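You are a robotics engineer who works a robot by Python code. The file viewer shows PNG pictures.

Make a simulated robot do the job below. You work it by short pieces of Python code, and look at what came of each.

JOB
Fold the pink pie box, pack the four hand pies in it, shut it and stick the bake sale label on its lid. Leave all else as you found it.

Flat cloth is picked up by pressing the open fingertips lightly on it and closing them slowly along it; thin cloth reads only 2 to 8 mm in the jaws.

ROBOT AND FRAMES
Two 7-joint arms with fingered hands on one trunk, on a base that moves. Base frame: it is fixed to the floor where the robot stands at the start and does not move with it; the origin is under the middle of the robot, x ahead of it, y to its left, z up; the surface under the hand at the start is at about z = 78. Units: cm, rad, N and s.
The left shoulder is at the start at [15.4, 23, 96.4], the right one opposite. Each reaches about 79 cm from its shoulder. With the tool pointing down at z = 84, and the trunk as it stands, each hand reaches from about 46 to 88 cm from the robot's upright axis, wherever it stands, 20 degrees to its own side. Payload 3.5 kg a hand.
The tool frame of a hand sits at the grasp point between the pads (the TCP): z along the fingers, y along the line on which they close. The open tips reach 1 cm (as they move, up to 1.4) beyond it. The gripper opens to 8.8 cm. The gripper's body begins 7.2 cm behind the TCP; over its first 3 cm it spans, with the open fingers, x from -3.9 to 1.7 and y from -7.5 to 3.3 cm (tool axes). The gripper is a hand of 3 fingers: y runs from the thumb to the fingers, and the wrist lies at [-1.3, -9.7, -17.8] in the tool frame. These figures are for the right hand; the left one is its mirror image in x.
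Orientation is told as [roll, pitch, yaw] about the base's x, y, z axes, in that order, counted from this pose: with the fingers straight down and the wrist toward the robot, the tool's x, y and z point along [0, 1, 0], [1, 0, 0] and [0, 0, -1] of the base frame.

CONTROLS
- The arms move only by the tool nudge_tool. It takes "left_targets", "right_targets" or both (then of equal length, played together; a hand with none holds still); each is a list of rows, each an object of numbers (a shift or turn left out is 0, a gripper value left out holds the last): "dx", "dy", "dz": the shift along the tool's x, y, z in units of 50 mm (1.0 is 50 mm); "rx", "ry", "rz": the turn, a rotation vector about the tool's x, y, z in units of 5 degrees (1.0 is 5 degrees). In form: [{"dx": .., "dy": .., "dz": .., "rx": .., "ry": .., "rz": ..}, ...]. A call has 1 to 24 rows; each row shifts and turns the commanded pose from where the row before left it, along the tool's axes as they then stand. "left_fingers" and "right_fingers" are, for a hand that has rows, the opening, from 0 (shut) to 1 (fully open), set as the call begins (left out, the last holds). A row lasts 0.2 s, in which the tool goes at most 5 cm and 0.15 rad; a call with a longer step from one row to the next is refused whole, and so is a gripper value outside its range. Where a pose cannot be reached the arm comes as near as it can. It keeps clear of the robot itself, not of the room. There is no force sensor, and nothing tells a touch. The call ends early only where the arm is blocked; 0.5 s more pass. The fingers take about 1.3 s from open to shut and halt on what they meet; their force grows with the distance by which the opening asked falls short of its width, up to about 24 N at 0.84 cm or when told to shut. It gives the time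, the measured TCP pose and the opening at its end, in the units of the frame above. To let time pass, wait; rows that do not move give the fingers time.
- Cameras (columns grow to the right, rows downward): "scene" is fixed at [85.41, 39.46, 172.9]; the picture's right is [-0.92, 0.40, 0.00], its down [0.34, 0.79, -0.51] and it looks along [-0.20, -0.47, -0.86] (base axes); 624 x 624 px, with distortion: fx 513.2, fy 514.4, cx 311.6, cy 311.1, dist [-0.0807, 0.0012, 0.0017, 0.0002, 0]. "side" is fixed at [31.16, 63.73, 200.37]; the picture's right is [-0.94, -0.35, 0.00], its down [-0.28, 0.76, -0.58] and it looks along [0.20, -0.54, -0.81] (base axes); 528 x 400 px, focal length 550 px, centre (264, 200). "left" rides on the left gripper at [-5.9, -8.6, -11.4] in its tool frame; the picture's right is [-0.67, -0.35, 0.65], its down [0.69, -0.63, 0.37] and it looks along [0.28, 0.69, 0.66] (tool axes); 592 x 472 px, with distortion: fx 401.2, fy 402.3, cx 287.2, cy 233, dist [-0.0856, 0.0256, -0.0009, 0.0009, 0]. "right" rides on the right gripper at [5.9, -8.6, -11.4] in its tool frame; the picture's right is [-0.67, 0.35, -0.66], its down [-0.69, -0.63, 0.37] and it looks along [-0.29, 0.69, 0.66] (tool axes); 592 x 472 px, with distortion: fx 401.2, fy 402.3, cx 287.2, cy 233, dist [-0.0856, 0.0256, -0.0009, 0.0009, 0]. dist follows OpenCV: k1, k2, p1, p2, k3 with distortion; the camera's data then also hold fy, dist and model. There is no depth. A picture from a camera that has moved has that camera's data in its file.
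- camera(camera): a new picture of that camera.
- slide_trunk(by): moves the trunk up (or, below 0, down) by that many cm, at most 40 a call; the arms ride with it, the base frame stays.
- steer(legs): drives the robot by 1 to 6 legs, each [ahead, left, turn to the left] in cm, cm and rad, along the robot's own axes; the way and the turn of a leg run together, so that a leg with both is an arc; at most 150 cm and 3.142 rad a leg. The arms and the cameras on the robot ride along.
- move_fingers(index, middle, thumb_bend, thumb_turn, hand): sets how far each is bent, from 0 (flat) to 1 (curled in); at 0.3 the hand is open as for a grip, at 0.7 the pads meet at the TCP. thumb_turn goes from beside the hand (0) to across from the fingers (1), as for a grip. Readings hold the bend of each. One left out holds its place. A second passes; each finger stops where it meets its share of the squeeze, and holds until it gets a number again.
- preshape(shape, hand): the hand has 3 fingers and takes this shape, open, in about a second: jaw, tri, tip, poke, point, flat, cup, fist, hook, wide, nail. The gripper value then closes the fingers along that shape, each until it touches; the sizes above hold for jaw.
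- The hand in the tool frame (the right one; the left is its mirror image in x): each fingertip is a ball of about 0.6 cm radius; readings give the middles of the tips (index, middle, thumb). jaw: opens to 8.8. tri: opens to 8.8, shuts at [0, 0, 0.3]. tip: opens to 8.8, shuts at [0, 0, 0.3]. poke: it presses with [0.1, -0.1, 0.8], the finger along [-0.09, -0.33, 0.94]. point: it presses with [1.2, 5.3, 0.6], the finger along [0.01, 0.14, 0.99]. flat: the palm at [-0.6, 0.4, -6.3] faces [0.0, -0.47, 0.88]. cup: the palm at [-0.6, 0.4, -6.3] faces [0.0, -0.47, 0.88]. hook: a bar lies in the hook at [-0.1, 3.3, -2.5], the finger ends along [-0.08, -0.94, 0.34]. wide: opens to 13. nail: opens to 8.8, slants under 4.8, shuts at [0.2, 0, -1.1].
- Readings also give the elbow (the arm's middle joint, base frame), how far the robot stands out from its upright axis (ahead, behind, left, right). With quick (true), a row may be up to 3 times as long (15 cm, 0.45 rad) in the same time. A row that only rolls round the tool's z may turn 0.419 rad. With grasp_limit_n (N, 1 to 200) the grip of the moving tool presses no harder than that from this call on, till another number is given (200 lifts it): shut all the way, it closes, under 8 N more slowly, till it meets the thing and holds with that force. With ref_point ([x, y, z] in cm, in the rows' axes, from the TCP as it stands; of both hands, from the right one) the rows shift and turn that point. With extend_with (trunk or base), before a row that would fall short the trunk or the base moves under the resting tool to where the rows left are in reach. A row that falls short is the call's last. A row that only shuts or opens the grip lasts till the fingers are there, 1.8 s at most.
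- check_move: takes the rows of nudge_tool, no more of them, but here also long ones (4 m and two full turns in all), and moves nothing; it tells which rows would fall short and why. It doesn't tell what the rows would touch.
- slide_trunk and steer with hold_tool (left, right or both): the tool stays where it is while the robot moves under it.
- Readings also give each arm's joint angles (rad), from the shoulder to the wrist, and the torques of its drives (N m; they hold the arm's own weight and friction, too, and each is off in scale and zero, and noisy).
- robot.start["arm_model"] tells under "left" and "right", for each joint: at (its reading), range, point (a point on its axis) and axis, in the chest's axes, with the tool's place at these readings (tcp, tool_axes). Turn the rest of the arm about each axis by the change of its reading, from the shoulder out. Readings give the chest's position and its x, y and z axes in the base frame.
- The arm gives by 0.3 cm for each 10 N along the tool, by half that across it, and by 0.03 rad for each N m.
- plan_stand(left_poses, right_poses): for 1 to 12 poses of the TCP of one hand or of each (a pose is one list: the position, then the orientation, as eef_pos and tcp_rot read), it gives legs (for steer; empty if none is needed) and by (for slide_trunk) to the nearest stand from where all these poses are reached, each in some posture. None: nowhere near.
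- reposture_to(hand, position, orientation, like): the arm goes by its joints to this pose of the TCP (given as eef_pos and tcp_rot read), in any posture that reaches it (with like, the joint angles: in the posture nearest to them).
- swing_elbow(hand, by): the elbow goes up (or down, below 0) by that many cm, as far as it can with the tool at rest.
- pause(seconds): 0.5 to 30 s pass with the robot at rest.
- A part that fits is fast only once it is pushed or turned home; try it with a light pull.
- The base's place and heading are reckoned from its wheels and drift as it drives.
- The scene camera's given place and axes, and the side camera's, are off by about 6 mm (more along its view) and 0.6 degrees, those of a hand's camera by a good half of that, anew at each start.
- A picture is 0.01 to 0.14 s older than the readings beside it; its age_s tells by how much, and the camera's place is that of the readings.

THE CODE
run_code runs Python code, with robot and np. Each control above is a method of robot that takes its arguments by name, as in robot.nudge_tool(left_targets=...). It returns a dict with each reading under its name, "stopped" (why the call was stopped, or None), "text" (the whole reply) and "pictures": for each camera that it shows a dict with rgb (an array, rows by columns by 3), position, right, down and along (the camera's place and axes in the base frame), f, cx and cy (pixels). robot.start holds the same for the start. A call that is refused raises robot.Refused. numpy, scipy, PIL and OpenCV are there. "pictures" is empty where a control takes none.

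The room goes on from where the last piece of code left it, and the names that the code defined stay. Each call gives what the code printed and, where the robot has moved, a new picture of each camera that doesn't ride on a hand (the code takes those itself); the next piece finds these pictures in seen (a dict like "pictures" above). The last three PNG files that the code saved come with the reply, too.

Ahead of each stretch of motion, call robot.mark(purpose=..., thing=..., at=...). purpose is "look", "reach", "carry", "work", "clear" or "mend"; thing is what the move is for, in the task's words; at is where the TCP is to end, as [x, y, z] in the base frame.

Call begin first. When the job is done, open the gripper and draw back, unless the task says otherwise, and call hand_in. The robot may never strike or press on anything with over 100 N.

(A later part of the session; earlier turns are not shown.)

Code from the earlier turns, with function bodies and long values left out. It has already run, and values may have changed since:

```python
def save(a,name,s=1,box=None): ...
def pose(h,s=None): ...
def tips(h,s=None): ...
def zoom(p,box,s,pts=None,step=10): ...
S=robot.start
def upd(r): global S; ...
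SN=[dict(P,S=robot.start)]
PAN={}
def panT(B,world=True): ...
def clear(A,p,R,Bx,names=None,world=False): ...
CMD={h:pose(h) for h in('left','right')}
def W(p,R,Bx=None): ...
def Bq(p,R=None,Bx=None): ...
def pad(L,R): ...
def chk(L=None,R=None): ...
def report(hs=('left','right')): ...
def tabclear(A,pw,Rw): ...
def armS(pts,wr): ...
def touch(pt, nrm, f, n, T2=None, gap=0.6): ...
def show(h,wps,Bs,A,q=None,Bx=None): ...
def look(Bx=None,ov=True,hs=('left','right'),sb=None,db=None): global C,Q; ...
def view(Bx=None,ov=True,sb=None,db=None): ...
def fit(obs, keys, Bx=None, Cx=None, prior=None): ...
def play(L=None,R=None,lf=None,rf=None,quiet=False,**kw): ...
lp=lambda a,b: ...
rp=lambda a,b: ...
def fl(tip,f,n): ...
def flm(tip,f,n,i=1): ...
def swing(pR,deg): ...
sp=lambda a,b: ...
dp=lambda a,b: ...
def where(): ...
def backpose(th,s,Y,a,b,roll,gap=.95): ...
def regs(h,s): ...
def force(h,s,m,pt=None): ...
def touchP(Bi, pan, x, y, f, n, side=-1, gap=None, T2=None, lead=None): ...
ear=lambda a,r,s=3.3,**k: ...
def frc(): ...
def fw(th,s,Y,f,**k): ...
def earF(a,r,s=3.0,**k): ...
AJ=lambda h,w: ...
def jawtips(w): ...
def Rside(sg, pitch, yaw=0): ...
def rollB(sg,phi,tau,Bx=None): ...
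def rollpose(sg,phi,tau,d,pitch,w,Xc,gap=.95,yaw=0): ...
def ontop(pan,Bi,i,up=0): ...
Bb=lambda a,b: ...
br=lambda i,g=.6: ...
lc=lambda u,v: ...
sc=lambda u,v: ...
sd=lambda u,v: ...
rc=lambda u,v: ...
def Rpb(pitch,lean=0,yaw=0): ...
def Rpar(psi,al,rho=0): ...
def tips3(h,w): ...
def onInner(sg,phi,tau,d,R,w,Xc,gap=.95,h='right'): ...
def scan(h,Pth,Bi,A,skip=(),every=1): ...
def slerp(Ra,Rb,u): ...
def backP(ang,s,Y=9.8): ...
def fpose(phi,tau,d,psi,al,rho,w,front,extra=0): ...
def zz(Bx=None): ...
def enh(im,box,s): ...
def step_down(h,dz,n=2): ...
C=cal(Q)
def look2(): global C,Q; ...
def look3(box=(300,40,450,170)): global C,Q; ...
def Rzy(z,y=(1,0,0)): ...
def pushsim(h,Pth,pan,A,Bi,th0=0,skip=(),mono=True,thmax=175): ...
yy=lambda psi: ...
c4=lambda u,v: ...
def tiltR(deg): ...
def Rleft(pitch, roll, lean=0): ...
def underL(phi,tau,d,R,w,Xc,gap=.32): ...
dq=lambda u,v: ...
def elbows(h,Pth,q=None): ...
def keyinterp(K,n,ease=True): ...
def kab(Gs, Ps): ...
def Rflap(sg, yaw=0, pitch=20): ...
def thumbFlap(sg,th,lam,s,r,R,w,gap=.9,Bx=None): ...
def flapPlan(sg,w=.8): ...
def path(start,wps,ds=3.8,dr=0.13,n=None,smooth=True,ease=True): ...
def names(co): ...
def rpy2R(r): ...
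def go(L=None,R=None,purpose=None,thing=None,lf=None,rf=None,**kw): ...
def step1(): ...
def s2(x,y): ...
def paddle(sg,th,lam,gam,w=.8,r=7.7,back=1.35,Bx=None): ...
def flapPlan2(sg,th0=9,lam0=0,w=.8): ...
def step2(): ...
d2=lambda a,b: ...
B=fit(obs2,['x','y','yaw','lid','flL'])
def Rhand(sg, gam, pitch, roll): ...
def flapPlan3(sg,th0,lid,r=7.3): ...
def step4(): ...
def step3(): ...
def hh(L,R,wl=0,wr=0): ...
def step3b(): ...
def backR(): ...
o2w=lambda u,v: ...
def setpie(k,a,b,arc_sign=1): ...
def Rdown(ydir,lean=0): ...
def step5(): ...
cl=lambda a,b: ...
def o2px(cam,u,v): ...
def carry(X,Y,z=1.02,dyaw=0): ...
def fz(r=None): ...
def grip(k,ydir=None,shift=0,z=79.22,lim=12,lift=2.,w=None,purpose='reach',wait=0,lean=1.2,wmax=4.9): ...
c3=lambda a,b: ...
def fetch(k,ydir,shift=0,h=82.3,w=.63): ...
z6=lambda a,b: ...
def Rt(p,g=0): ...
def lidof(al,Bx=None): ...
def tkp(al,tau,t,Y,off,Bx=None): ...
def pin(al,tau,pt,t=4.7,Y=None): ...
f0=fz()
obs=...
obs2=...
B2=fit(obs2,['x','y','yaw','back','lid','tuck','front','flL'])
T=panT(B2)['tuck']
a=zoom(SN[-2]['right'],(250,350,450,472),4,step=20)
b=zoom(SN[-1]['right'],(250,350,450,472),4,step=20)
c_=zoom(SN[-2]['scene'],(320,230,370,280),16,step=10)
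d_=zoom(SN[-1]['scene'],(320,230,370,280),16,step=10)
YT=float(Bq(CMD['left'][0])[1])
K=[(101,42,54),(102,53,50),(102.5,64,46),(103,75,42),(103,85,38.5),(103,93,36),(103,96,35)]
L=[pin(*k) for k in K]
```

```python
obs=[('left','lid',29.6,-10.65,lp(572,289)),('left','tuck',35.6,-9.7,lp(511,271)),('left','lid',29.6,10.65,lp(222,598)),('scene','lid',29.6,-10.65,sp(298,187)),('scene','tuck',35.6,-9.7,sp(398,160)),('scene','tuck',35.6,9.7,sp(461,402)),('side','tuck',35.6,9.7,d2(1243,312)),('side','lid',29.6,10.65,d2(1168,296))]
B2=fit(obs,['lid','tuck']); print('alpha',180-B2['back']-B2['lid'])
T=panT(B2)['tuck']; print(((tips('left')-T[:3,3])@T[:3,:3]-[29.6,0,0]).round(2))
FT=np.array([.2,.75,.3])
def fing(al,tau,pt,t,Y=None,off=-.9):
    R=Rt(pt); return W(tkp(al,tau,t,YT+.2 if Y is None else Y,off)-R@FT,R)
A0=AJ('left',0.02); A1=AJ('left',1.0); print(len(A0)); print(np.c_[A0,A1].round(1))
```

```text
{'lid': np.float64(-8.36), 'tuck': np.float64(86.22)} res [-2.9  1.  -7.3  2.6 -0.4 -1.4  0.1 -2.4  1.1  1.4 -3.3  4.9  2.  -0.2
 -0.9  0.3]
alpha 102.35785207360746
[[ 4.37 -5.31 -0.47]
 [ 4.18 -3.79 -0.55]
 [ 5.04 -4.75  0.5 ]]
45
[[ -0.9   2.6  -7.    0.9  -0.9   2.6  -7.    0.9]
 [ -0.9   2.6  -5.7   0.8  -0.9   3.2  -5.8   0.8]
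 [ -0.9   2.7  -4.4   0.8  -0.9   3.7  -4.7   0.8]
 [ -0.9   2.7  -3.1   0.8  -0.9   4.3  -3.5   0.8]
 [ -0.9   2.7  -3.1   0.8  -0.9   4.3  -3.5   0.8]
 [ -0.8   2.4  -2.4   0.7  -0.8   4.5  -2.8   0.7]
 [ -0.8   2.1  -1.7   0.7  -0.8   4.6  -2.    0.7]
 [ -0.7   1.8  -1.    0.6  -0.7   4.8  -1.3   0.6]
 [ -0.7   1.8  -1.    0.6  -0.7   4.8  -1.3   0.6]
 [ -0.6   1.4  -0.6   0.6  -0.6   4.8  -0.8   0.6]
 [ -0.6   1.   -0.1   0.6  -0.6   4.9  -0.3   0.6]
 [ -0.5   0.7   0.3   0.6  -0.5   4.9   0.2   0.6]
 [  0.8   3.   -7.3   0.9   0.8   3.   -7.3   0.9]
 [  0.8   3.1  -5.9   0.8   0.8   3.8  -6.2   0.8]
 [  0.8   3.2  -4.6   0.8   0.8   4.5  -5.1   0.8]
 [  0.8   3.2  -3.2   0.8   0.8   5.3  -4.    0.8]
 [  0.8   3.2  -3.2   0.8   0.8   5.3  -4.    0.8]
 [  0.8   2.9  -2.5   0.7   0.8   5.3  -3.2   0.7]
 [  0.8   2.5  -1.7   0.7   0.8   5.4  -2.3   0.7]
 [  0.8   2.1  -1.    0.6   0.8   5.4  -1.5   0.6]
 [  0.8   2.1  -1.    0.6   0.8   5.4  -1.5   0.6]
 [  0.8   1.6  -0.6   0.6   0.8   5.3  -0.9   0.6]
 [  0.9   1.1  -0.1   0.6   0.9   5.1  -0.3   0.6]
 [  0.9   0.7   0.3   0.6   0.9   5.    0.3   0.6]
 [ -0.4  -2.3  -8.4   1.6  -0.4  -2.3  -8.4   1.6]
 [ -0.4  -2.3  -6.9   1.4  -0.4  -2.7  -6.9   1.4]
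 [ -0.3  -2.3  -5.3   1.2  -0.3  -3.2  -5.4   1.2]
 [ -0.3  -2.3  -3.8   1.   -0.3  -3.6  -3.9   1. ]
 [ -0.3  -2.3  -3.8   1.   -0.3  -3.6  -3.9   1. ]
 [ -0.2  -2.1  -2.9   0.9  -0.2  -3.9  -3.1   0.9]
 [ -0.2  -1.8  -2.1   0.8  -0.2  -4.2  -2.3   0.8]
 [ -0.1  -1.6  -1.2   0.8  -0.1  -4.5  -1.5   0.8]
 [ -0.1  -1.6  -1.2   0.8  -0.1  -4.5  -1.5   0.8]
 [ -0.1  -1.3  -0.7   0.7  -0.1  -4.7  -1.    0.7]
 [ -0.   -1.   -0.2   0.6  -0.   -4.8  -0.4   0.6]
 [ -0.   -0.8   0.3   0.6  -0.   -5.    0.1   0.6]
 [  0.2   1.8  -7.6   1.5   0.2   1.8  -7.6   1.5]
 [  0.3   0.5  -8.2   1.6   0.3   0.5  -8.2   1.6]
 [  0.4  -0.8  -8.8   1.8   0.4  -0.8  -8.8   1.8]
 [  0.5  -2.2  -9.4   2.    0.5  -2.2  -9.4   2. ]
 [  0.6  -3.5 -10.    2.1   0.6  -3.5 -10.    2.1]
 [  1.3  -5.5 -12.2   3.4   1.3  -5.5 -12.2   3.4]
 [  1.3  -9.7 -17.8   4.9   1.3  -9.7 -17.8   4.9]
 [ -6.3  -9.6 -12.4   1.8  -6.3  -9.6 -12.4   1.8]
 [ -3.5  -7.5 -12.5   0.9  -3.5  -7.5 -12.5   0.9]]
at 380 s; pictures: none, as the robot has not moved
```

```python
L=[pin(102.5,99,33),pin(102,103,30.5),pin(101.5,107,28.5)]
pr,Rr=Bq(*CMD['right']); Rr_=[W(pr+d_,Rr) for d_ in ([.12,.3,0],[.12,1.2,0],[.02,1.6,0])]
r=go(L,Rr_,'work','lid tuck of the pie box',quiet=True); report(); print(f0-fz())
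r=upd(robot.move_fingers(thumb_bend=.3,hand='left')); report(('left',)); print(f0-fz()); frc()
B.update(lid=lidof(101.5),tuck=102); look(B)
```

```text
EXTRA {"left joints allow a turn about the tool's z of": [2.793, -1.222], "right joints allow a turn about the tool's z of": [1.92, -1.047]}
left tcp(box) [ 5.73 -4.76 21.73] err [-0.4   0.35  0.4 ] rot [-0.  -1.2 -0.1] w 0.15 bend [0.67, 0.65, 0.69, 1.0] 
   tips [[6.44, -5.35, 22.27], [6.56, -3.77, 22.33], [5.59, -4.79, 21.34]] 
   q [1.693, 0.485, -1.419, 1.981, 0.565, -2.32, 2.498] tau [11.11, 0.98, 3.65, 0.35, 1.34, 0.89, 0.07] elbow [-11.  25.  25.]
right tcp(box) [13.08 -4.21  4.59] err [ 0.13 -0.2   0.31] rot [ 0.  -0.2  0.2] w 7.0 bend [0.38, 0.38, 0.39, 0.98] 
   tips [[17.02, -2.88, 4.94], [17.07, -3.36, 3.61], [8.91, -4.92, 4.45]] 
   q [1.018, 0.74, -0.719, 1.379, 2.004, -0.639, 0.56] tau [12.85, 3.76, 4.52, 4.3, 0.47, -0.28, -0.09] elbow [-17. -38.  12.]
16.005374776900485
left tcp(box) [ 5.85 -4.94 21.57] err [-0.29  0.17  0.24] rot [-0.1 -0.6 -0.2] w 4.27 bend [0.63, 0.63, 0.34, 1.0] 
   tips [[6.77, -5.64, 22.2], [6.9, -3.91, 22.32], [3.88, -4.21, 17.41]] 
   q [1.691, 0.483, -1.415, 1.983, 0.572, -2.318, 2.496] tau [15.22, 2.45, 6.5, 0.11, 0.4, 0.23, 0.0] elbow [-10.  25.  25.]
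11.474271255749116
F right (box axes) [-3.   0.6  0.1] F left [ 1.6 -0.4 -3.8]
at 382 s; pictures: scene, side, a.png, b.png
```

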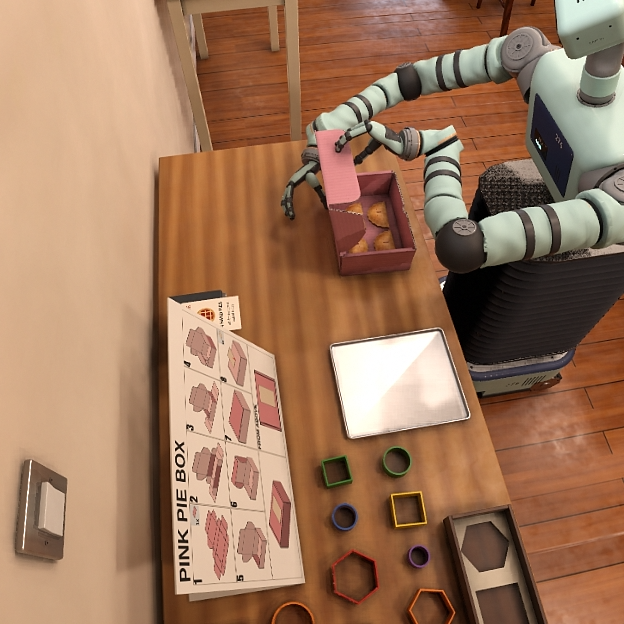

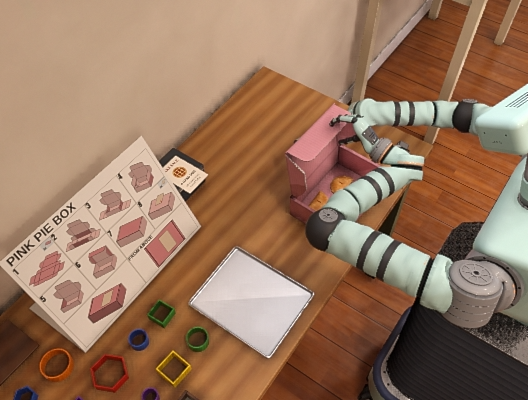

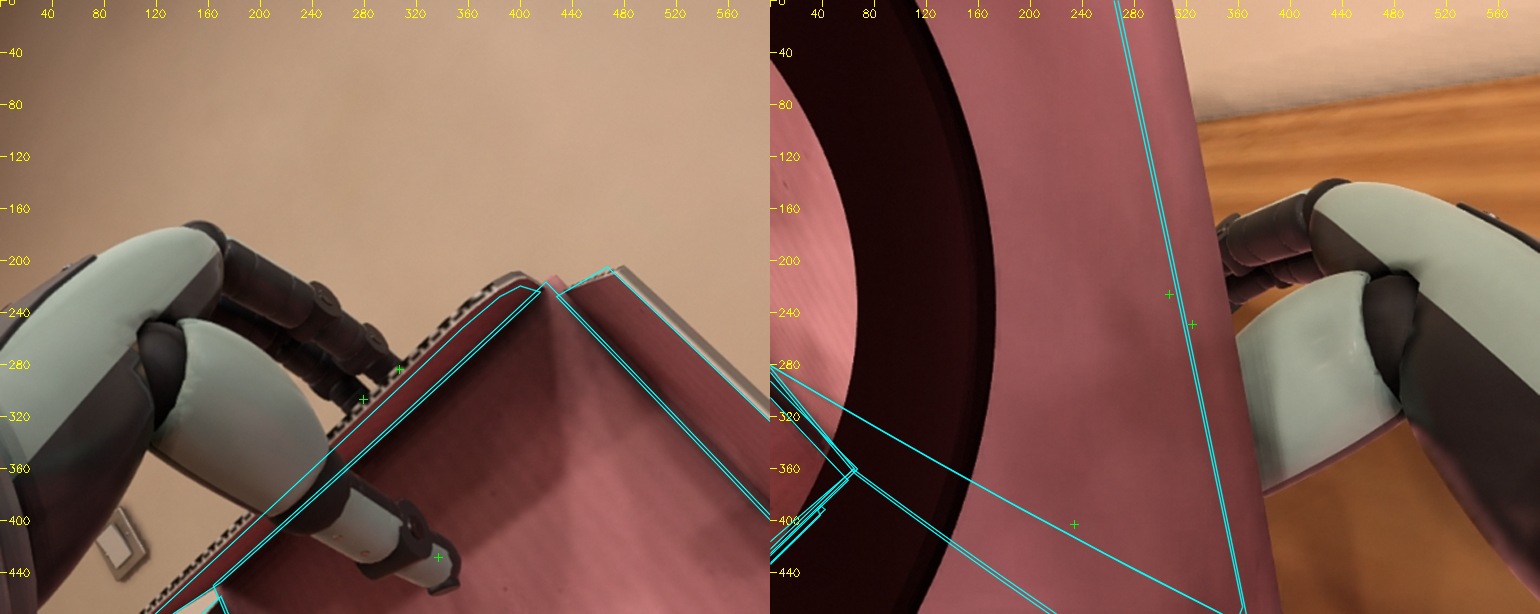

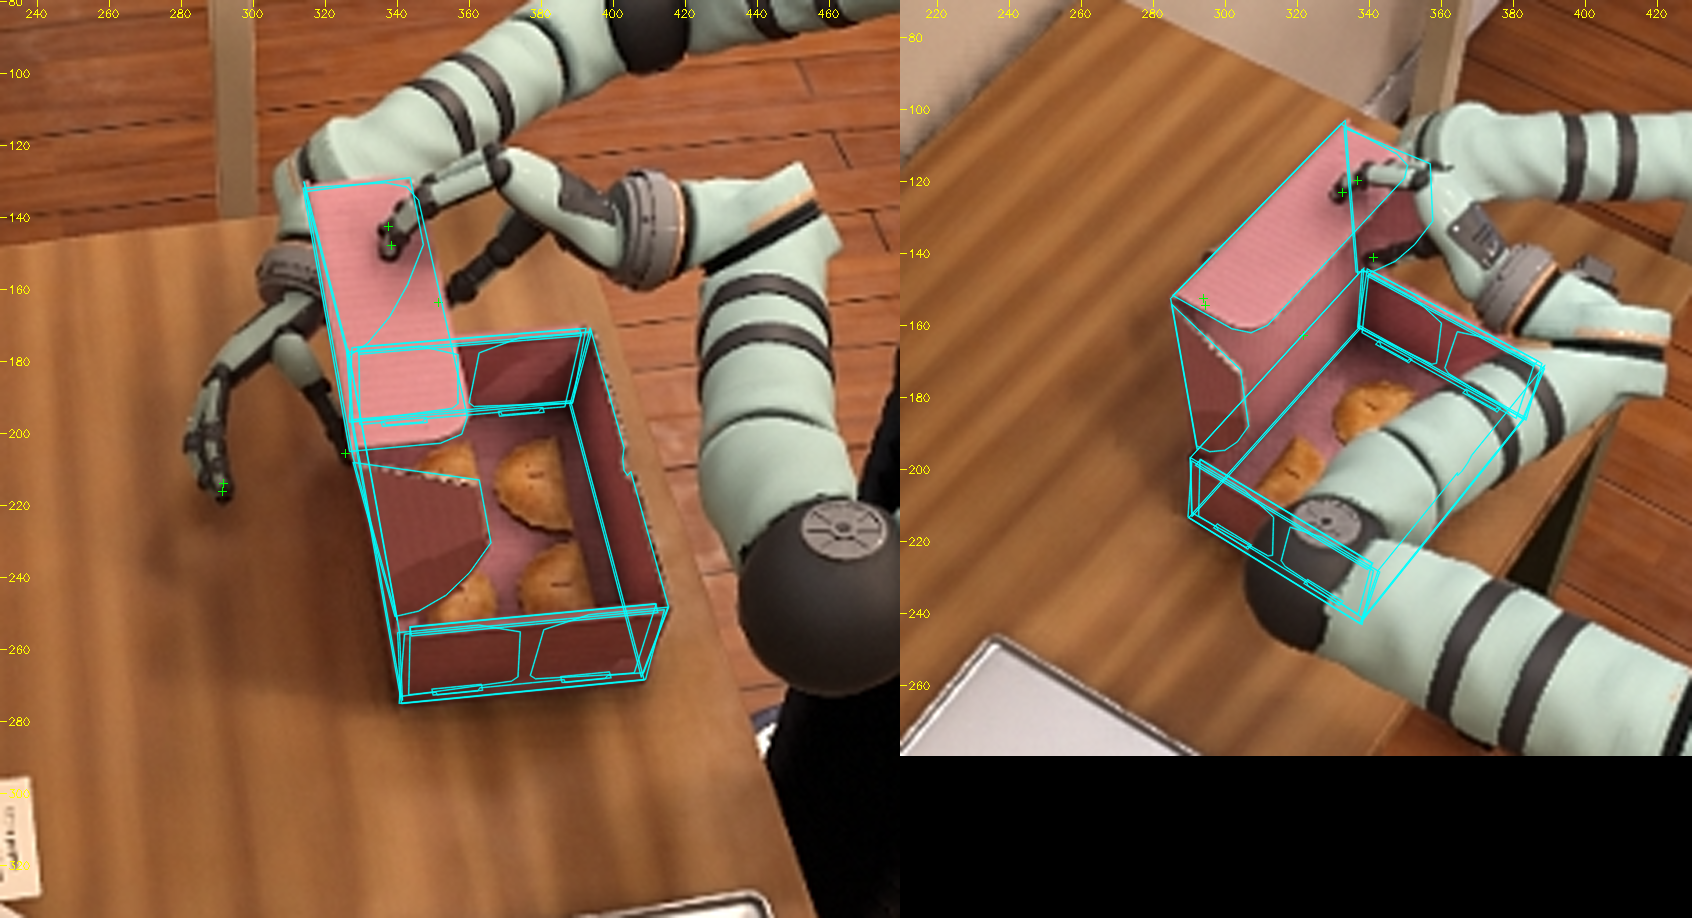

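```python
obs=[('left','lid',29.6,-10.65,lp(556,276)),('left','tuck',35.6,-9.7,lp(516,274)),('left','lid',29.6,10.65,lp(217,586)),('scene','lid',29.6,-10.65,sp(304,183)),('scene','tuck',35.6,-9.7,sp(413,180)),('scene','tuck',35.6,9.7,sp(463,425)),('side','tuck',35.6,9.7,d2(1252,329)),('side','lid',29.6,10.65,d2(1172,298))]
B2=fit(obs,['lid','tuck']); print('alpha',180-B2['back']-B2['lid'])
T=panT(B2)['tuck']; tt=((tips('left')-T[:3,3])@T[:3,:3]-[29.6,0,0]); print(tt.round(2)); print('tips tool',np.array(S['left_fingertips']))
print('right cam',Bq(C['right']['position']).round(2))
p,R=Bq(*pose('right'))
for al in (101,90,75,60,40,20,0):
    c=clear(AJ('right',.8),p,R,dict(B,lid=lidof(al),tuck=102)); print(al,sorted(c.items(),key=lambda k:k[1][0])[:3])
```

```text
{'lid': np.float64(-7.19), 'tuck': np.float64(100.12)} res [-4.   2.2 -9.5  5.6 -1.4 -0.5 -0.4 -0.9 -2.8  1.4  0.1  2.7 -0.1  0.6
 -1.1 -0. ]
alpha 101.18991544003927
[[ 4.25 -5.64 -0.64]
 [ 4.12 -3.91 -0.76]
 [ 7.04 -4.21  4.2 ]]
tips tool [[-0.69  0.99  0.52]
 [ 1.04  1.15  0.57]
 [ 0.73 -4.6   0.21]]
right cam [  6.04 -13.35  14.51]
101 [('back', (0.4, 35)), ('flR', (1.01, 43)), ('lid', (1.3, 30))]
90 [('back', (0.4, 35)), ('lid', (1.3, 30)), ('flR', (1.39, 43))]
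75 [('back', (0.4, 35)), ('lid', (1.3, 30)), ('flR', (1.95, 43))]
60 [('back', (0.4, 35)), ('lid', (1.3, 30)), ('flR', (2.13, 26))]
40 [('back', (0.4, 35)), ('lid', (1.3, 30)), ('flR', (2.21, 26))]
20 [('back', (0.4, 35)), ('lid', (1.3, 30)), ('flR', (2.25, 26))]
0 [('back', (0.4, 35)), ('lid', (1.3, 30)), ('flR', (2.27, 26))]
at 382 s; pictures: none, as the robot has not moved
```

```python
B.update(lid=B2['lid'],tuck=B2['tuck'])
FT=np.array([.17,.8,.45]); pc,Rc0=Bq(*CMD['left']); T=panT(B,False)['tuck']; ct=(pc+Rc0@FT-T[:3,3])@T[:3,:3]-[29.6,0,0]; print('cmd tip in tuck frame',ct.round(2))
def fing(al,tau,pt,t,ft,off=None):
    R=Rt(pt); return W(tkp(al,tau,t,ct[1],ct[2] if off is None else off)-R@ft,R)
L=[]; K=[]
for u in (.05,.15,.28,.42,.56,.7,.83,.94,1):
    al=101.2-u*46.2; tau=100+4*min(1,u*2); pt=28.5+3.5*u; dth=(101.2-al)+(tau-100)+(pt-28.5); t=ct[0]-.5*np.radians(dth)
    L.append(fing(al,tau,pt,t,FT)); K.append((al,tau,pt,t))
A=np.r_[AJ('left',.05)[:24],AJ('left',.93)[24:]]
for x,k in zip(L,K):
    c=clear(A[np.r_[0:9,12:21,24:45]],*Bq(*x),dict(B,lid=lidof(k[0]),tuck=k[1])); print(np.round(k,1),Bq(x[0]).round(1),sorted(c.items(),key=lambda k:k[1][0])[:3])
print(elbows('left',L))
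r=go(L,None,'work','lid of the pie box',quiet=True,grasp_limit_n=200); report(); print(f0-fz()); frc()
B.update(lid=lidof(55),tuck=104); look(B)
```

```text
cmd tip in tuck frame [ 4.1  -4.94 -0.26]
[ 98.9 100.4  28.7   4.1] [ 5.6 -5.1 21.2] [('tuck', (1.06, 7)), ('lid', (4.35, 16)), ('flR', (5.74, 7))]
[ 94.3 101.2  29.    4. ] [ 4.4 -5.1 21. ] [('tuck', (1.12, 7)), ('lid', (4.15, 16)), ('flR', (5.69, 7))]
[ 88.3 102.2  29.5   4. ] [ 3.  -5.1 20.6] [('tuck', (1.18, 7)), ('lid', (3.87, 16)), ('flR', (5.61, 7))]
[ 81.8 103.4  30.    3.9] [ 1.5 -5.1 20. ] [('tuck', (1.21, 7)), ('lid', (3.56, 16)), ('flR', (5.52, 7))]
[ 75.3 104.   30.5   3.8] [ 0.1 -5.1 19.2] [('tuck', (1.21, 7)), ('lid', (3.26, 16)), ('flR', (5.43, 7))]
[ 68.9 104.   31.    3.8] [-1.2 -5.1 18.4] [('tuck', (1.18, 7)), ('lid', (2.98, 16)), ('flR', (5.35, 7))]
[ 62.9 104.   31.4   3.7] [-2.4 -5.1 17.5] [('tuck', (1.12, 7)), ('lid', (2.71, 16)), ('flR', (5.26, 7))]
[ 57.8 104.   31.8   3.7] [-3.3 -5.1 16.6] [('tuck', (1.06, 7)), ('lid', (2.48, 16)), ('flR', (5.18, 7))]
[ 55.  104.   32.    3.6] [-3.7 -5.1 16.1] [('tuck', (1.02, 7)), ('lid', (2.35, 16)), ('front', (4.69, 29))]
[(101.1, 100.2), (98.4, 98.3), (95.7, 96.2), (93.1, 94.2), (90.7, 92.3), (88.6, 90.6), (86.8, 89.0), (85.3, 87.7), (84.3, 86.9)]
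EXTRA {"left joints allow a turn about the tool's z of": [2.443, -0.873]}
left tcp(box) [-3.95 -4.73 16.27] err [-0.22  0.38  0.18] rot [ 0.1 -0.3 -0.5] w 4.53 bend [0.62, 0.58, 0.35, 1.0] 
   tips [[-2.94, -5.43, 16.95], [-2.53, -3.62, 17.12], [-6.43, -4.0, 12.13]] 
   q [1.272, 0.297, -1.3, 2.185, 0.335, -2.567, 2.292] tau [15.01, 0.65, 6.92, 1.45, -0.12, -0.21, 0.09] elbow [-15.  23.  12.]
right tcp(box) [13.05 -4.2   4.54] err [ 0.11 -0.19  0.26] rot [ 0.  -0.2  0.1] w 7.07 bend [0.38, 0.38, 0.38, 0.98] 
   tips [[17.0, -2.88, 4.89], [17.05, -3.36, 3.56], [8.9, -4.86, 4.5]] 
   q [1.019, 0.745, -0.723, 1.386, 1.997, -0.632, 0.572] tau [13.17, 4.95, 5.53, 2.9, 0.26, 0.27, -0.07] elbow [-17. -39.  12.]
8.427461875720745
F right (box axes) [-0.5  0.  -0.2] F left [ 5.5 -1.3 -0.7]
at 385 s; pictures: scene, side, a.png, b.png
```

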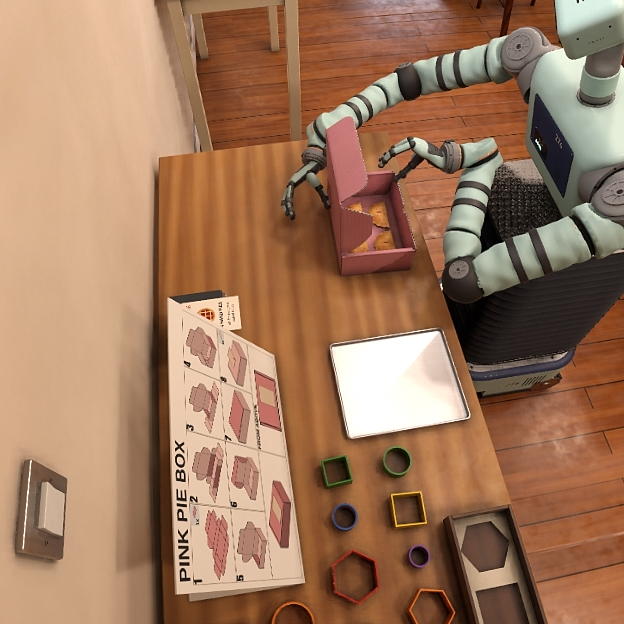

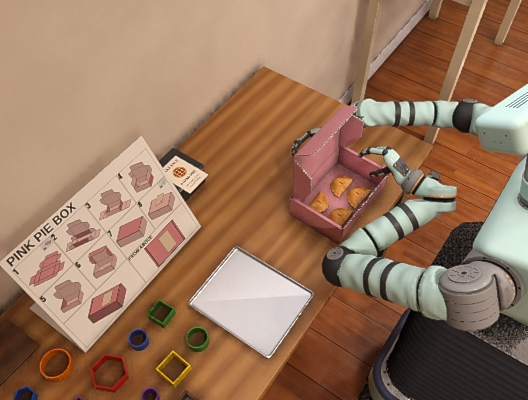

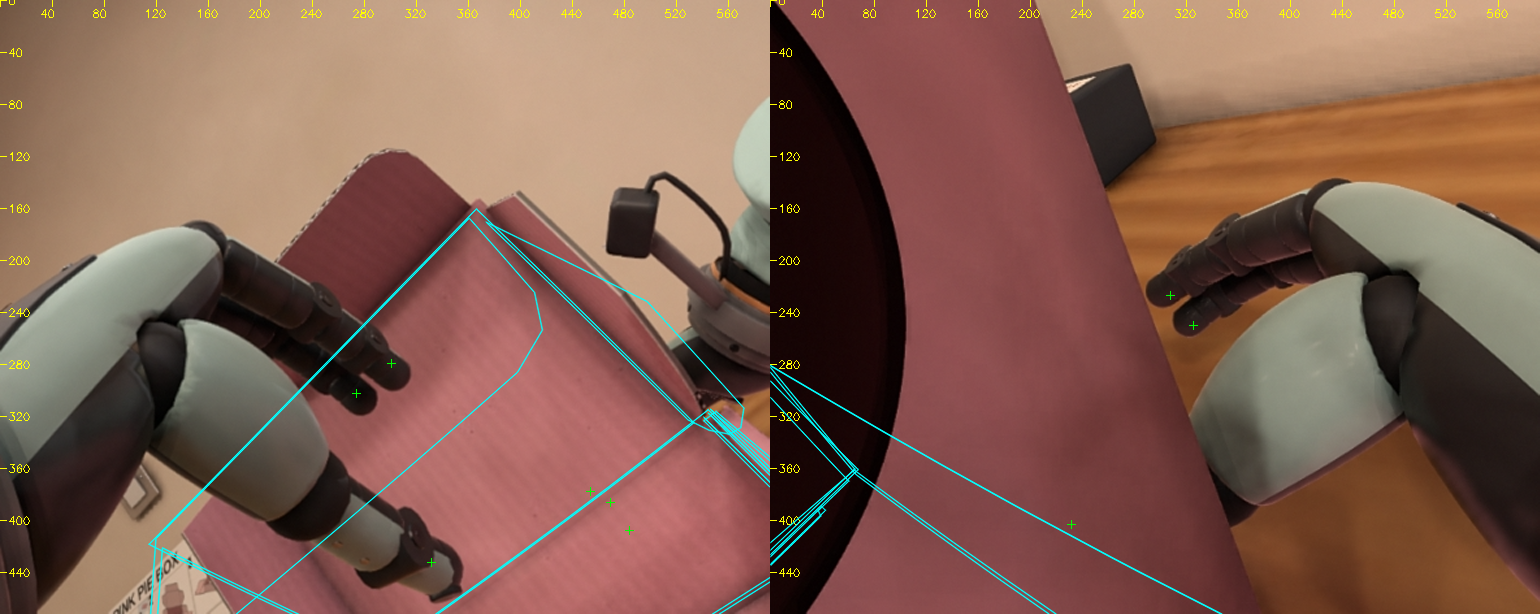

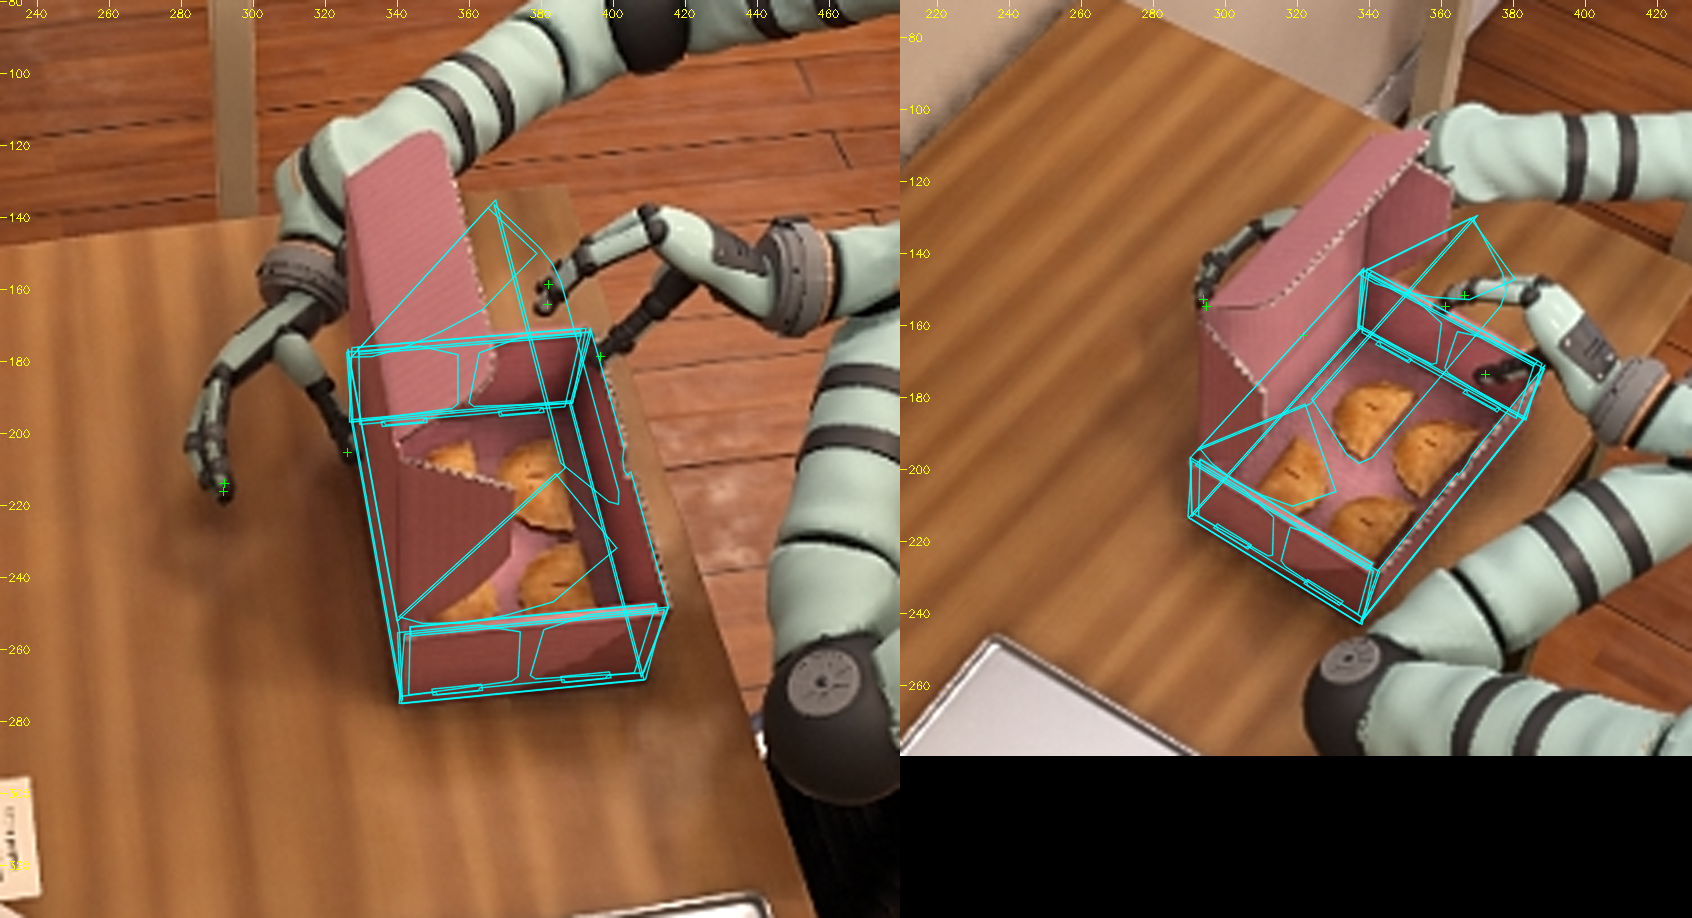

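```python
for k in ('oL','sL','iL','flL','flR','eBL'): print(k,PAN[k])
save(np.hstack([zoom(C['left'],(440,200,592,400),6,step=10)]),'a.png')
save(np.hstack([zoom(C['scene'],(320,195,400,280),9,step=10),zoom(C['side'],(280,150,345,235),9,step=10)]),'b.png')
obs=[('left','lid',29.6,-10.65,lp(478,200)),('left','tuck',35.6,-9.7,lp(392,150)),('left','lid',29.6,10.65,lp(182,533)),('scene','lid',29.6,-10.65,sp(346,176)),('scene','tuck',35.6,-9.7,sp(432,131)),('scene','tuck',35.6,9.7,sp(493,385)),('side','tuck',35.6,9.7,d2(1275,300)),('side','lid',29.6,10.65,d2(1199,309)),('left','flR',26.8,-17,lp(519,192)),('scene','flL',26.8,17,sp(514,490))]
B2=fit(obs,['lid','tuck','flL','flR']); print('alpha',180-B2['back']-B2['lid'])
```

```text
oL ('base', (0, 11.8, -0.1), (1, 0, 0), [(-7.75, 11.8), (-7.75, 18.9), (7.75, 18.9), (7.75, 11.8)])
sL ('oL', (0, 18.9, -0.1), (1, 0, 0), [(-7.35, 18.9), (-7.35, 19.55), (7.35, 19.55), (7.35, 18.9)])
iL ('sL', (0, 19.55, -0.1), (1, 0, 0), [(-7.35, 19.55), (-7.1, 26.5), (-5.4, 26.5), (-5.3, 26.8), (-2.75, 26.8), (-2.65, 26.5), (2.65, 26.5), (2.75, 26.8), (5.3, 26.8), (5.4, 26.5), (7.1, 26.5), (7.35, 19.55)])
flL ('lid', (0, 10.65, -0.1), (1, 0, 0), [(15, 10.65), (15.4, 12.1), (16.8, 13.9), (18.8, 15.5), (21.4, 17), (26.8, 17), (28.95, 10.65)])
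flR ('lid', (0, -10.65, -0.1), (-1, 0, 0), [(15, -10.65), (15.4, -12.1), (16.8, -13.9), (18.8, -15.5), (21.4, -17), (26.8, -17), (28.95, -10.65)])
eBL ('back', (0, 11.5, -0.1), (1, 0, 0), [(7.92, 11.5), (7.92, 18.4), (8.3, 18.8), (12.95, 18.8), (14.2, 16.3), (14.55, 11.5)])
{'lid': np.float64(2.65), 'tuck': np.float64(56.42), 'flL': np.float64(77.67), 'flR': np.float64(75.73)} res [ -2.6  -0.2  -3.4  -1.7  18.7 -32.4   0.4  -1.1   2.5  -0.7   2.1  -3.7
  -0.4   2.6   1.1   2.2  -1.2  -1.3   3.    0.1]
alpha 91.3450708837092
at 385 s; pictures: a.png, b.png
```

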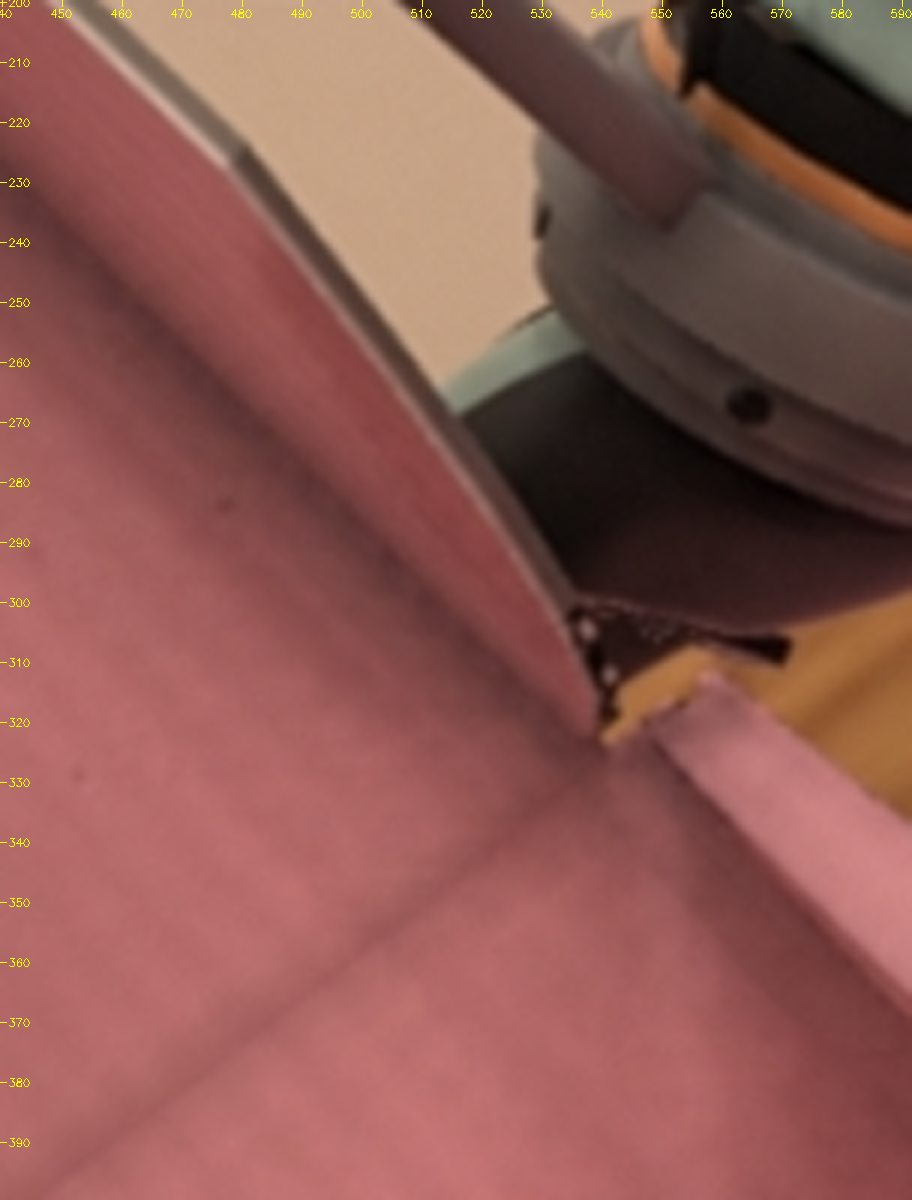

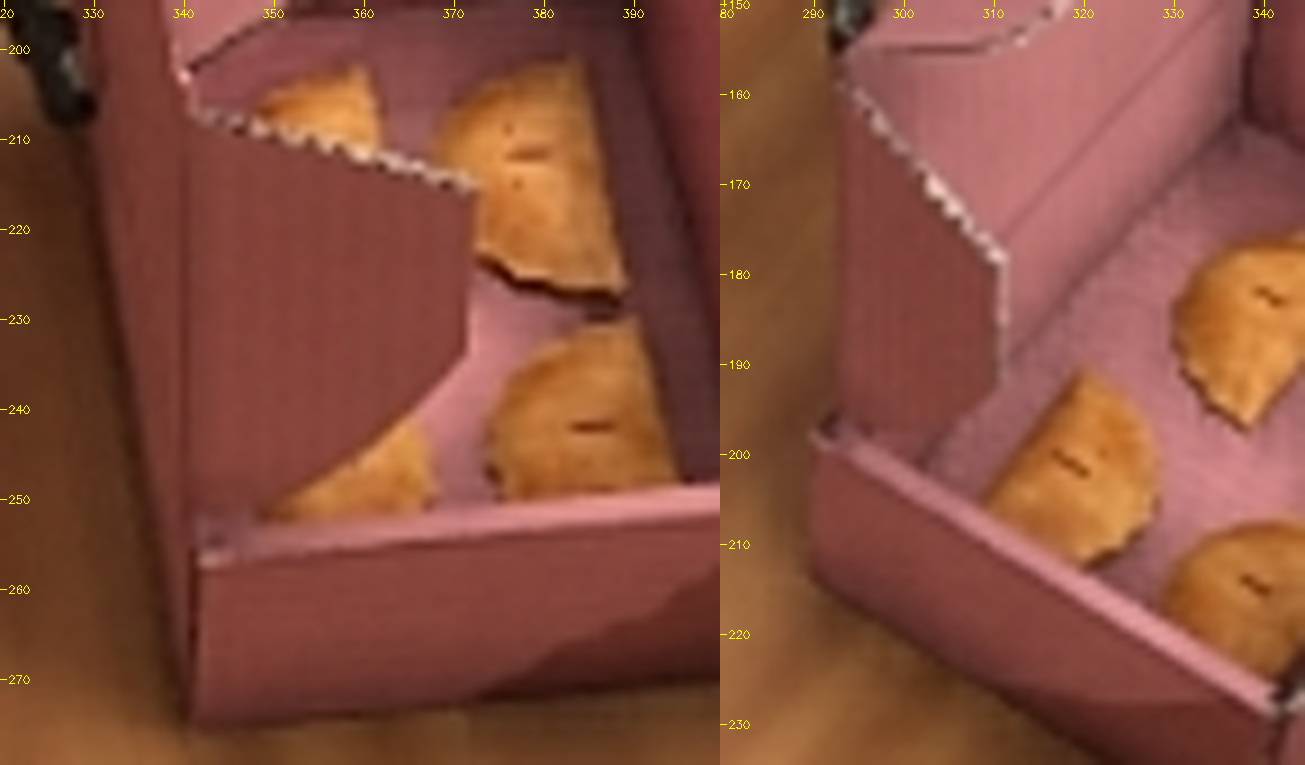

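```python
B.update(lid=B2['lid'],tuck=56.4,flL=77.7,flR=76)
def lidp(al,s,Y,off,Bx=None):
    T=panT(dict(Bx or B,lid=lidof(al,Bx)),False)['lid']; return (T@[29.6-s,Y,off,1])[:3]
YV=-5.1
def vee(al,tau,t,s,dt=0,ds_=0):
    a=tkp(al,tau,t,YV,-.75+dt); b=lidp(al,s,YV,-.75+ds_); d=b-a; D=np.linalg.norm(d); pt=np.degrees(np.arctan2(d[0],d[2])); R=Rt(pt)
    return (a+b)/2-R[:,2]*.25,R,pt,(D-1.3)/8.65
for k in [(70,86,3.5,1.8),(55,90,3.5,1.8),(35,104,3.5,1.8),(18,104,3.5,1.8)]:
    p,R,pt,w=vee(*k); print(k,p.round(1),round(pt,1),round(w,3))
p70,R70,pt70,wv=vee(70,86,3.5,1.8,.15,0)
def thumbon(al,tau,t,pt,off,w):
    R=Rt(pt); th=np.array([0,-.65-4.325*w,.25]); return tkp(al,tau,t,YV,off)-R@th,R
pre=thumbon(91.3,56.4,3.7,pt70-4,-2.0,wv)
p0,R0=Bq(*CMD['left'])
wl=[(np.array([-5,-5.1,21.5]),Rt(48)),(np.array([-3.2,-5.1,28]),Rt(70)),(np.array([3.,-5.1,29.6]),Rt(88)),(pre[0]+[-.3,0,1.2],pre[1]),pre]
L1=path(CMD['left'],[W(*x) for x in wl],ds=3.6)
scan('left',L1,B,AJ('left',wv))
K=[(91.3,56.4,3.7,pt70-3,-.9),(88.5,61,3.68,pt70-2,-.72),(84,67.5,3.63,pt70-1,-.68),(79,74,3.58,pt70,-.65),(74.5,80,3.54,pt70,-.62),(72,83.5,3.5,pt70,-.6)]
L2=[W(*thumbon(*k,wv)) for k in K]
show('left',[Bq(*x) for x in L2],[dict(B,lid=lidof(k[0]),tuck=k[1]) for k in K],AJ('left',wv)[np.r_[0:33,36:45]])
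chk(L1+L2);
```

```text
(70, 86, 3.5, 1.8) [ 1.9 -5.1 20.3] 103.3 0.416
(55, 90, 3.5, 1.8) [-1.3 -5.1 18.1] 85.6 0.407
(35, 104, 3.5, 1.8) [-4.2 -5.1 13.9] 55.6 0.369
(18, 104, 3.5, 1.8) [-5.7 -5.1 10. ] 38.6 0.369
0 [-4.3 -5.1 17.6] [('tuck', (7.09, 19)), ('flR', (7.53, 11))] tab 15.13 ik 0.0 [ 1.2  0.2 -1.2  2.2  0.3 -2.5  2.1]
1 [-4.9 -5.1 20. ] [('tuck', (6.19, 19)), ('flR', (8.09, 11))] tab 17.74 ik 0.0 [ 1.1  0.1 -0.9  2.2  0.3 -2.5  1.8]
2 [-5.  -5.1 22.4] [('tuck', (5.49, 21)), ('flR', (8.81, 11))] tab 20.28 ik 0.0 [ 1.1 -0.1 -0.8  2.2  0.3 -2.5  1.6]
3 [-4.6 -5.1 24.9] [('tuck', (4.83, 23)), ('flR', (9.79, 11))] tab 23.0 ik 0.0 [ 1.1 -0.3 -0.6  2.1  0.4 -2.7  1.5]
4 [-3.8 -5.1 27. ] [('tuck', (4.46, 23)), ('flR', (10.76, 11))] tab 25.42 ik 0.1 [ 1.2 -0.4 -0.4  2.   0.6 -2.9  1.6]
5 [-2.8 -5.1 28.3] [('tuck', (4.07, 23)), ('lid', (10.55, 23))] tab 26.96 ik 1.1 [ 1.3 -0.4 -0.3  2.   0.7 -2.9  1.6]
6 [-0.5 -5.1 29.1] [('tuck', (3.21, 23)), ('lid', (9.22, 23))] tab 28.1 ik 1.7 [ 1.4 -0.4 -0.1  1.8  0.7 -2.9  1.6]
7 [ 2.4 -5.1 29.6] [('tuck', (3.51, 23)), ('lid', (7.7, 23))] tab 28.85 ik 1.7 [ 1.6 -0.4  0.1  1.6  0.8 -2.9  1.5]
8 [ 5.7 -5.1 28.9] [('tuck', (2.5, 35)), ('lid', (5.98, 23))] tab 28.15 ik 0.2 [ 1.7 -0.4  0.3  1.4  0.7 -2.9  1.5]
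9 [ 8.5 -5.1 26.9] [('tuck', (2.12, 35)), ('lid', (4.35, 23))] tab 25.96 ik 0.0 [ 1.8 -0.3  0.3  1.2  0.8 -2.7  1.5]
10 [ 8.9 -5.1 25.5] [('tuck', (1.2, 35)), ('lid', (3.39, 23))] tab 24.46 ik 0.0 [ 1.7 -0.3  0.2  1.2  0.8 -2.7  1.5]
[ 8.3 -5.1 24.5] [('tuck', (1.23, 31)), ('lid', (2.24, 23)), ('flR', (5.41, 11))] tab (23.48, 23) ik 0.0 [ 1.8  0.3 -0.7  1.2  1.7 -2.4  1.9]
[ 7.2 -5.1 23.9] [('tuck', (1.17, 31)), ('lid', (1.53, 23)), ('flR', (5.02, 11))] tab (22.87, 23) ik 0.0 [ 1.9  0.4 -0.8  1.3  1.8 -2.3  1.9]
[ 5.7 -5.1 23.2] [('lid', (0.83, 11)), ('tuck', (0.83, 11)), ('flR', (4.68, 11))] tab (22.05, 23) ik 0.0 [ 1.9  0.4 -0.9  1.3  1.9 -2.3  2. ]
[ 4.2 -5.1 22.2] [('lid', (0.41, 11)), ('tuck', (0.46, 11)), ('flR', (4.48, 11))] tab (21.05, 23) ik 0.0 [ 1.9  0.5 -1.   1.4  2.  -2.2  2. ]
[ 3.  -5.1 21.3] [('lid', (0.14, 11)), ('tuck', (0.66, 11)), ('flR', (4.42, 10))] tab (20.1, 23) ik 0.0 [ 1.9  0.5 -1.1  1.5  2.  -2.1  2. ]
[ 2.4 -5.1 20.7] [('lid', (0.02, 11)), ('tuck', (0.91, 10)), ('flR', (4.39, 10))] tab (19.53, 23) ik 0.0 [ 1.9  0.5 -1.1  1.5  2.  -2.1  2. ]
left hand would fall short: row 5, 6, 7, 8, 9 (row 5: the arm would meet the robot's body; short by 1.9 cm and 0.105 rad; another posture of the arm reaches the last pose; with extend_with the robot looks for a place from which the rows are in reach)
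left fingertips at the last pose, as now bent (base frame): [[44.9, -32.7, 98.5], [45.7, -31.2, 98.1], [39.8, -29.8, 100.1]]
at 385 s; pictures: scene, side
```

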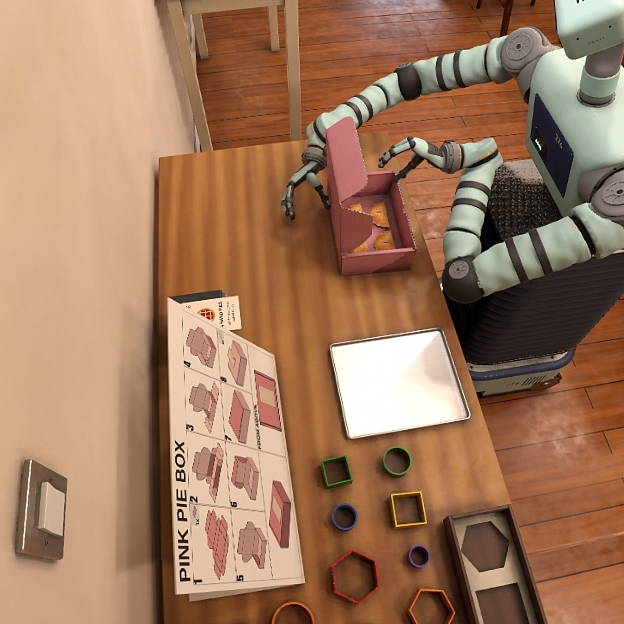

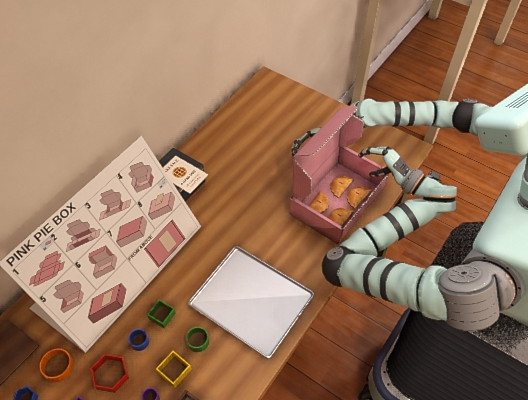

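```python
w1=.55
pre=thumbon(91.3,56.4,3.7,pt70-4,-2.0,w1)
K=[(91.3,56.4,3.7,pt70-3,-.9),(88.5,61,3.68,pt70-2,-.72),(84,67.5,3.63,pt70-1,-.68),(79,74,3.58,pt70,-.65),(76,78,3.55,pt70,-.62)]
L2=[W(*thumbon(*k,w1)) for k in K]
for g,dy in ((12,3),(20,4),(25,6)):
    wl=[(np.array([-4,-5.1+dy*.6,21.5]),Rt(42,g*.8)),(np.array([-1.8,-5.1+dy,28]),Rt(62,g)),(np.array([4.,-5.1+dy*.6,29.6]),Rt(84,g*.6)),(pre[0]+[-.3,0,1.2],pre[1]),pre]
    L1=path(CMD['left'],[W(*x) for x in wl],ds=3.6)
    print(g,dy); scan('left',L1,B,AJ('left',w1),every=2); r=chk(L1+L2)
    if 'every row' in r['text']: break
```

```text
12 3
0 [-3.9 -4.4 17.8] [('tuck', (6.3, 19)), ('flR', (7.75, 11))] tab 14.77 ik 0.0 [ 1.2  0.3 -1.2  2.2  0.3 -2.4  2.1]
2 [-3.8 -3.1 22.9] [('tuck', (3.89, 23)), ('lid', (9.53, 23))] tab 20.24 ik 0.0 [ 1.1  0.2 -0.8  2.4  0.5 -2.4  1.8]
4 [-2.2 -2.2 27.5] [('tuck', (3.28, 23)), ('lid', (9.7, 23))] tab 25.4 ik 0.0 [ 1.2 -0.2 -0.4  2.2  0.7 -2.6  1.6]
6 [ 0.5 -2.3 29.1] [('tuck', (3.31, 23)), ('lid', (8.45, 23))] tab 27.6 ik 0.0 [ 1.4 -0.4 -0.   2.   0.8 -2.8  1.5]
8 [ 4.5 -3.4 29.6] [('tuck', (3.22, 35)), ('lid', (6.9, 23))] tab 28.75 ik 0.2 [ 1.6 -0.4  0.2  1.6  0.8 -2.9  1.5]
10 [ 9.2 -5.1 26.7] [('tuck', (2.09, 35)), ('lid', (4.85, 23))] tab 25.66 ik 0.0 [ 1.8 -0.3  0.2  1.1  0.8 -2.7  1.5]
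11 [ 9.5 -5.1 25.4] [('tuck', (1.23, 35)), ('lid', (3.53, 35))] tab 24.3 ik 0.0 [ 1.7 -0.2  0.2  1.1  0.9 -2.7  1.5]
every row is in reach
left fingertips at the last pose, as now bent (base frame): [[46.4, -33.2, 99.3], [47.2, -31.7, 98.9], [41.3, -30.3, 100.8]]
at 385 s; pictures: scene, side
```

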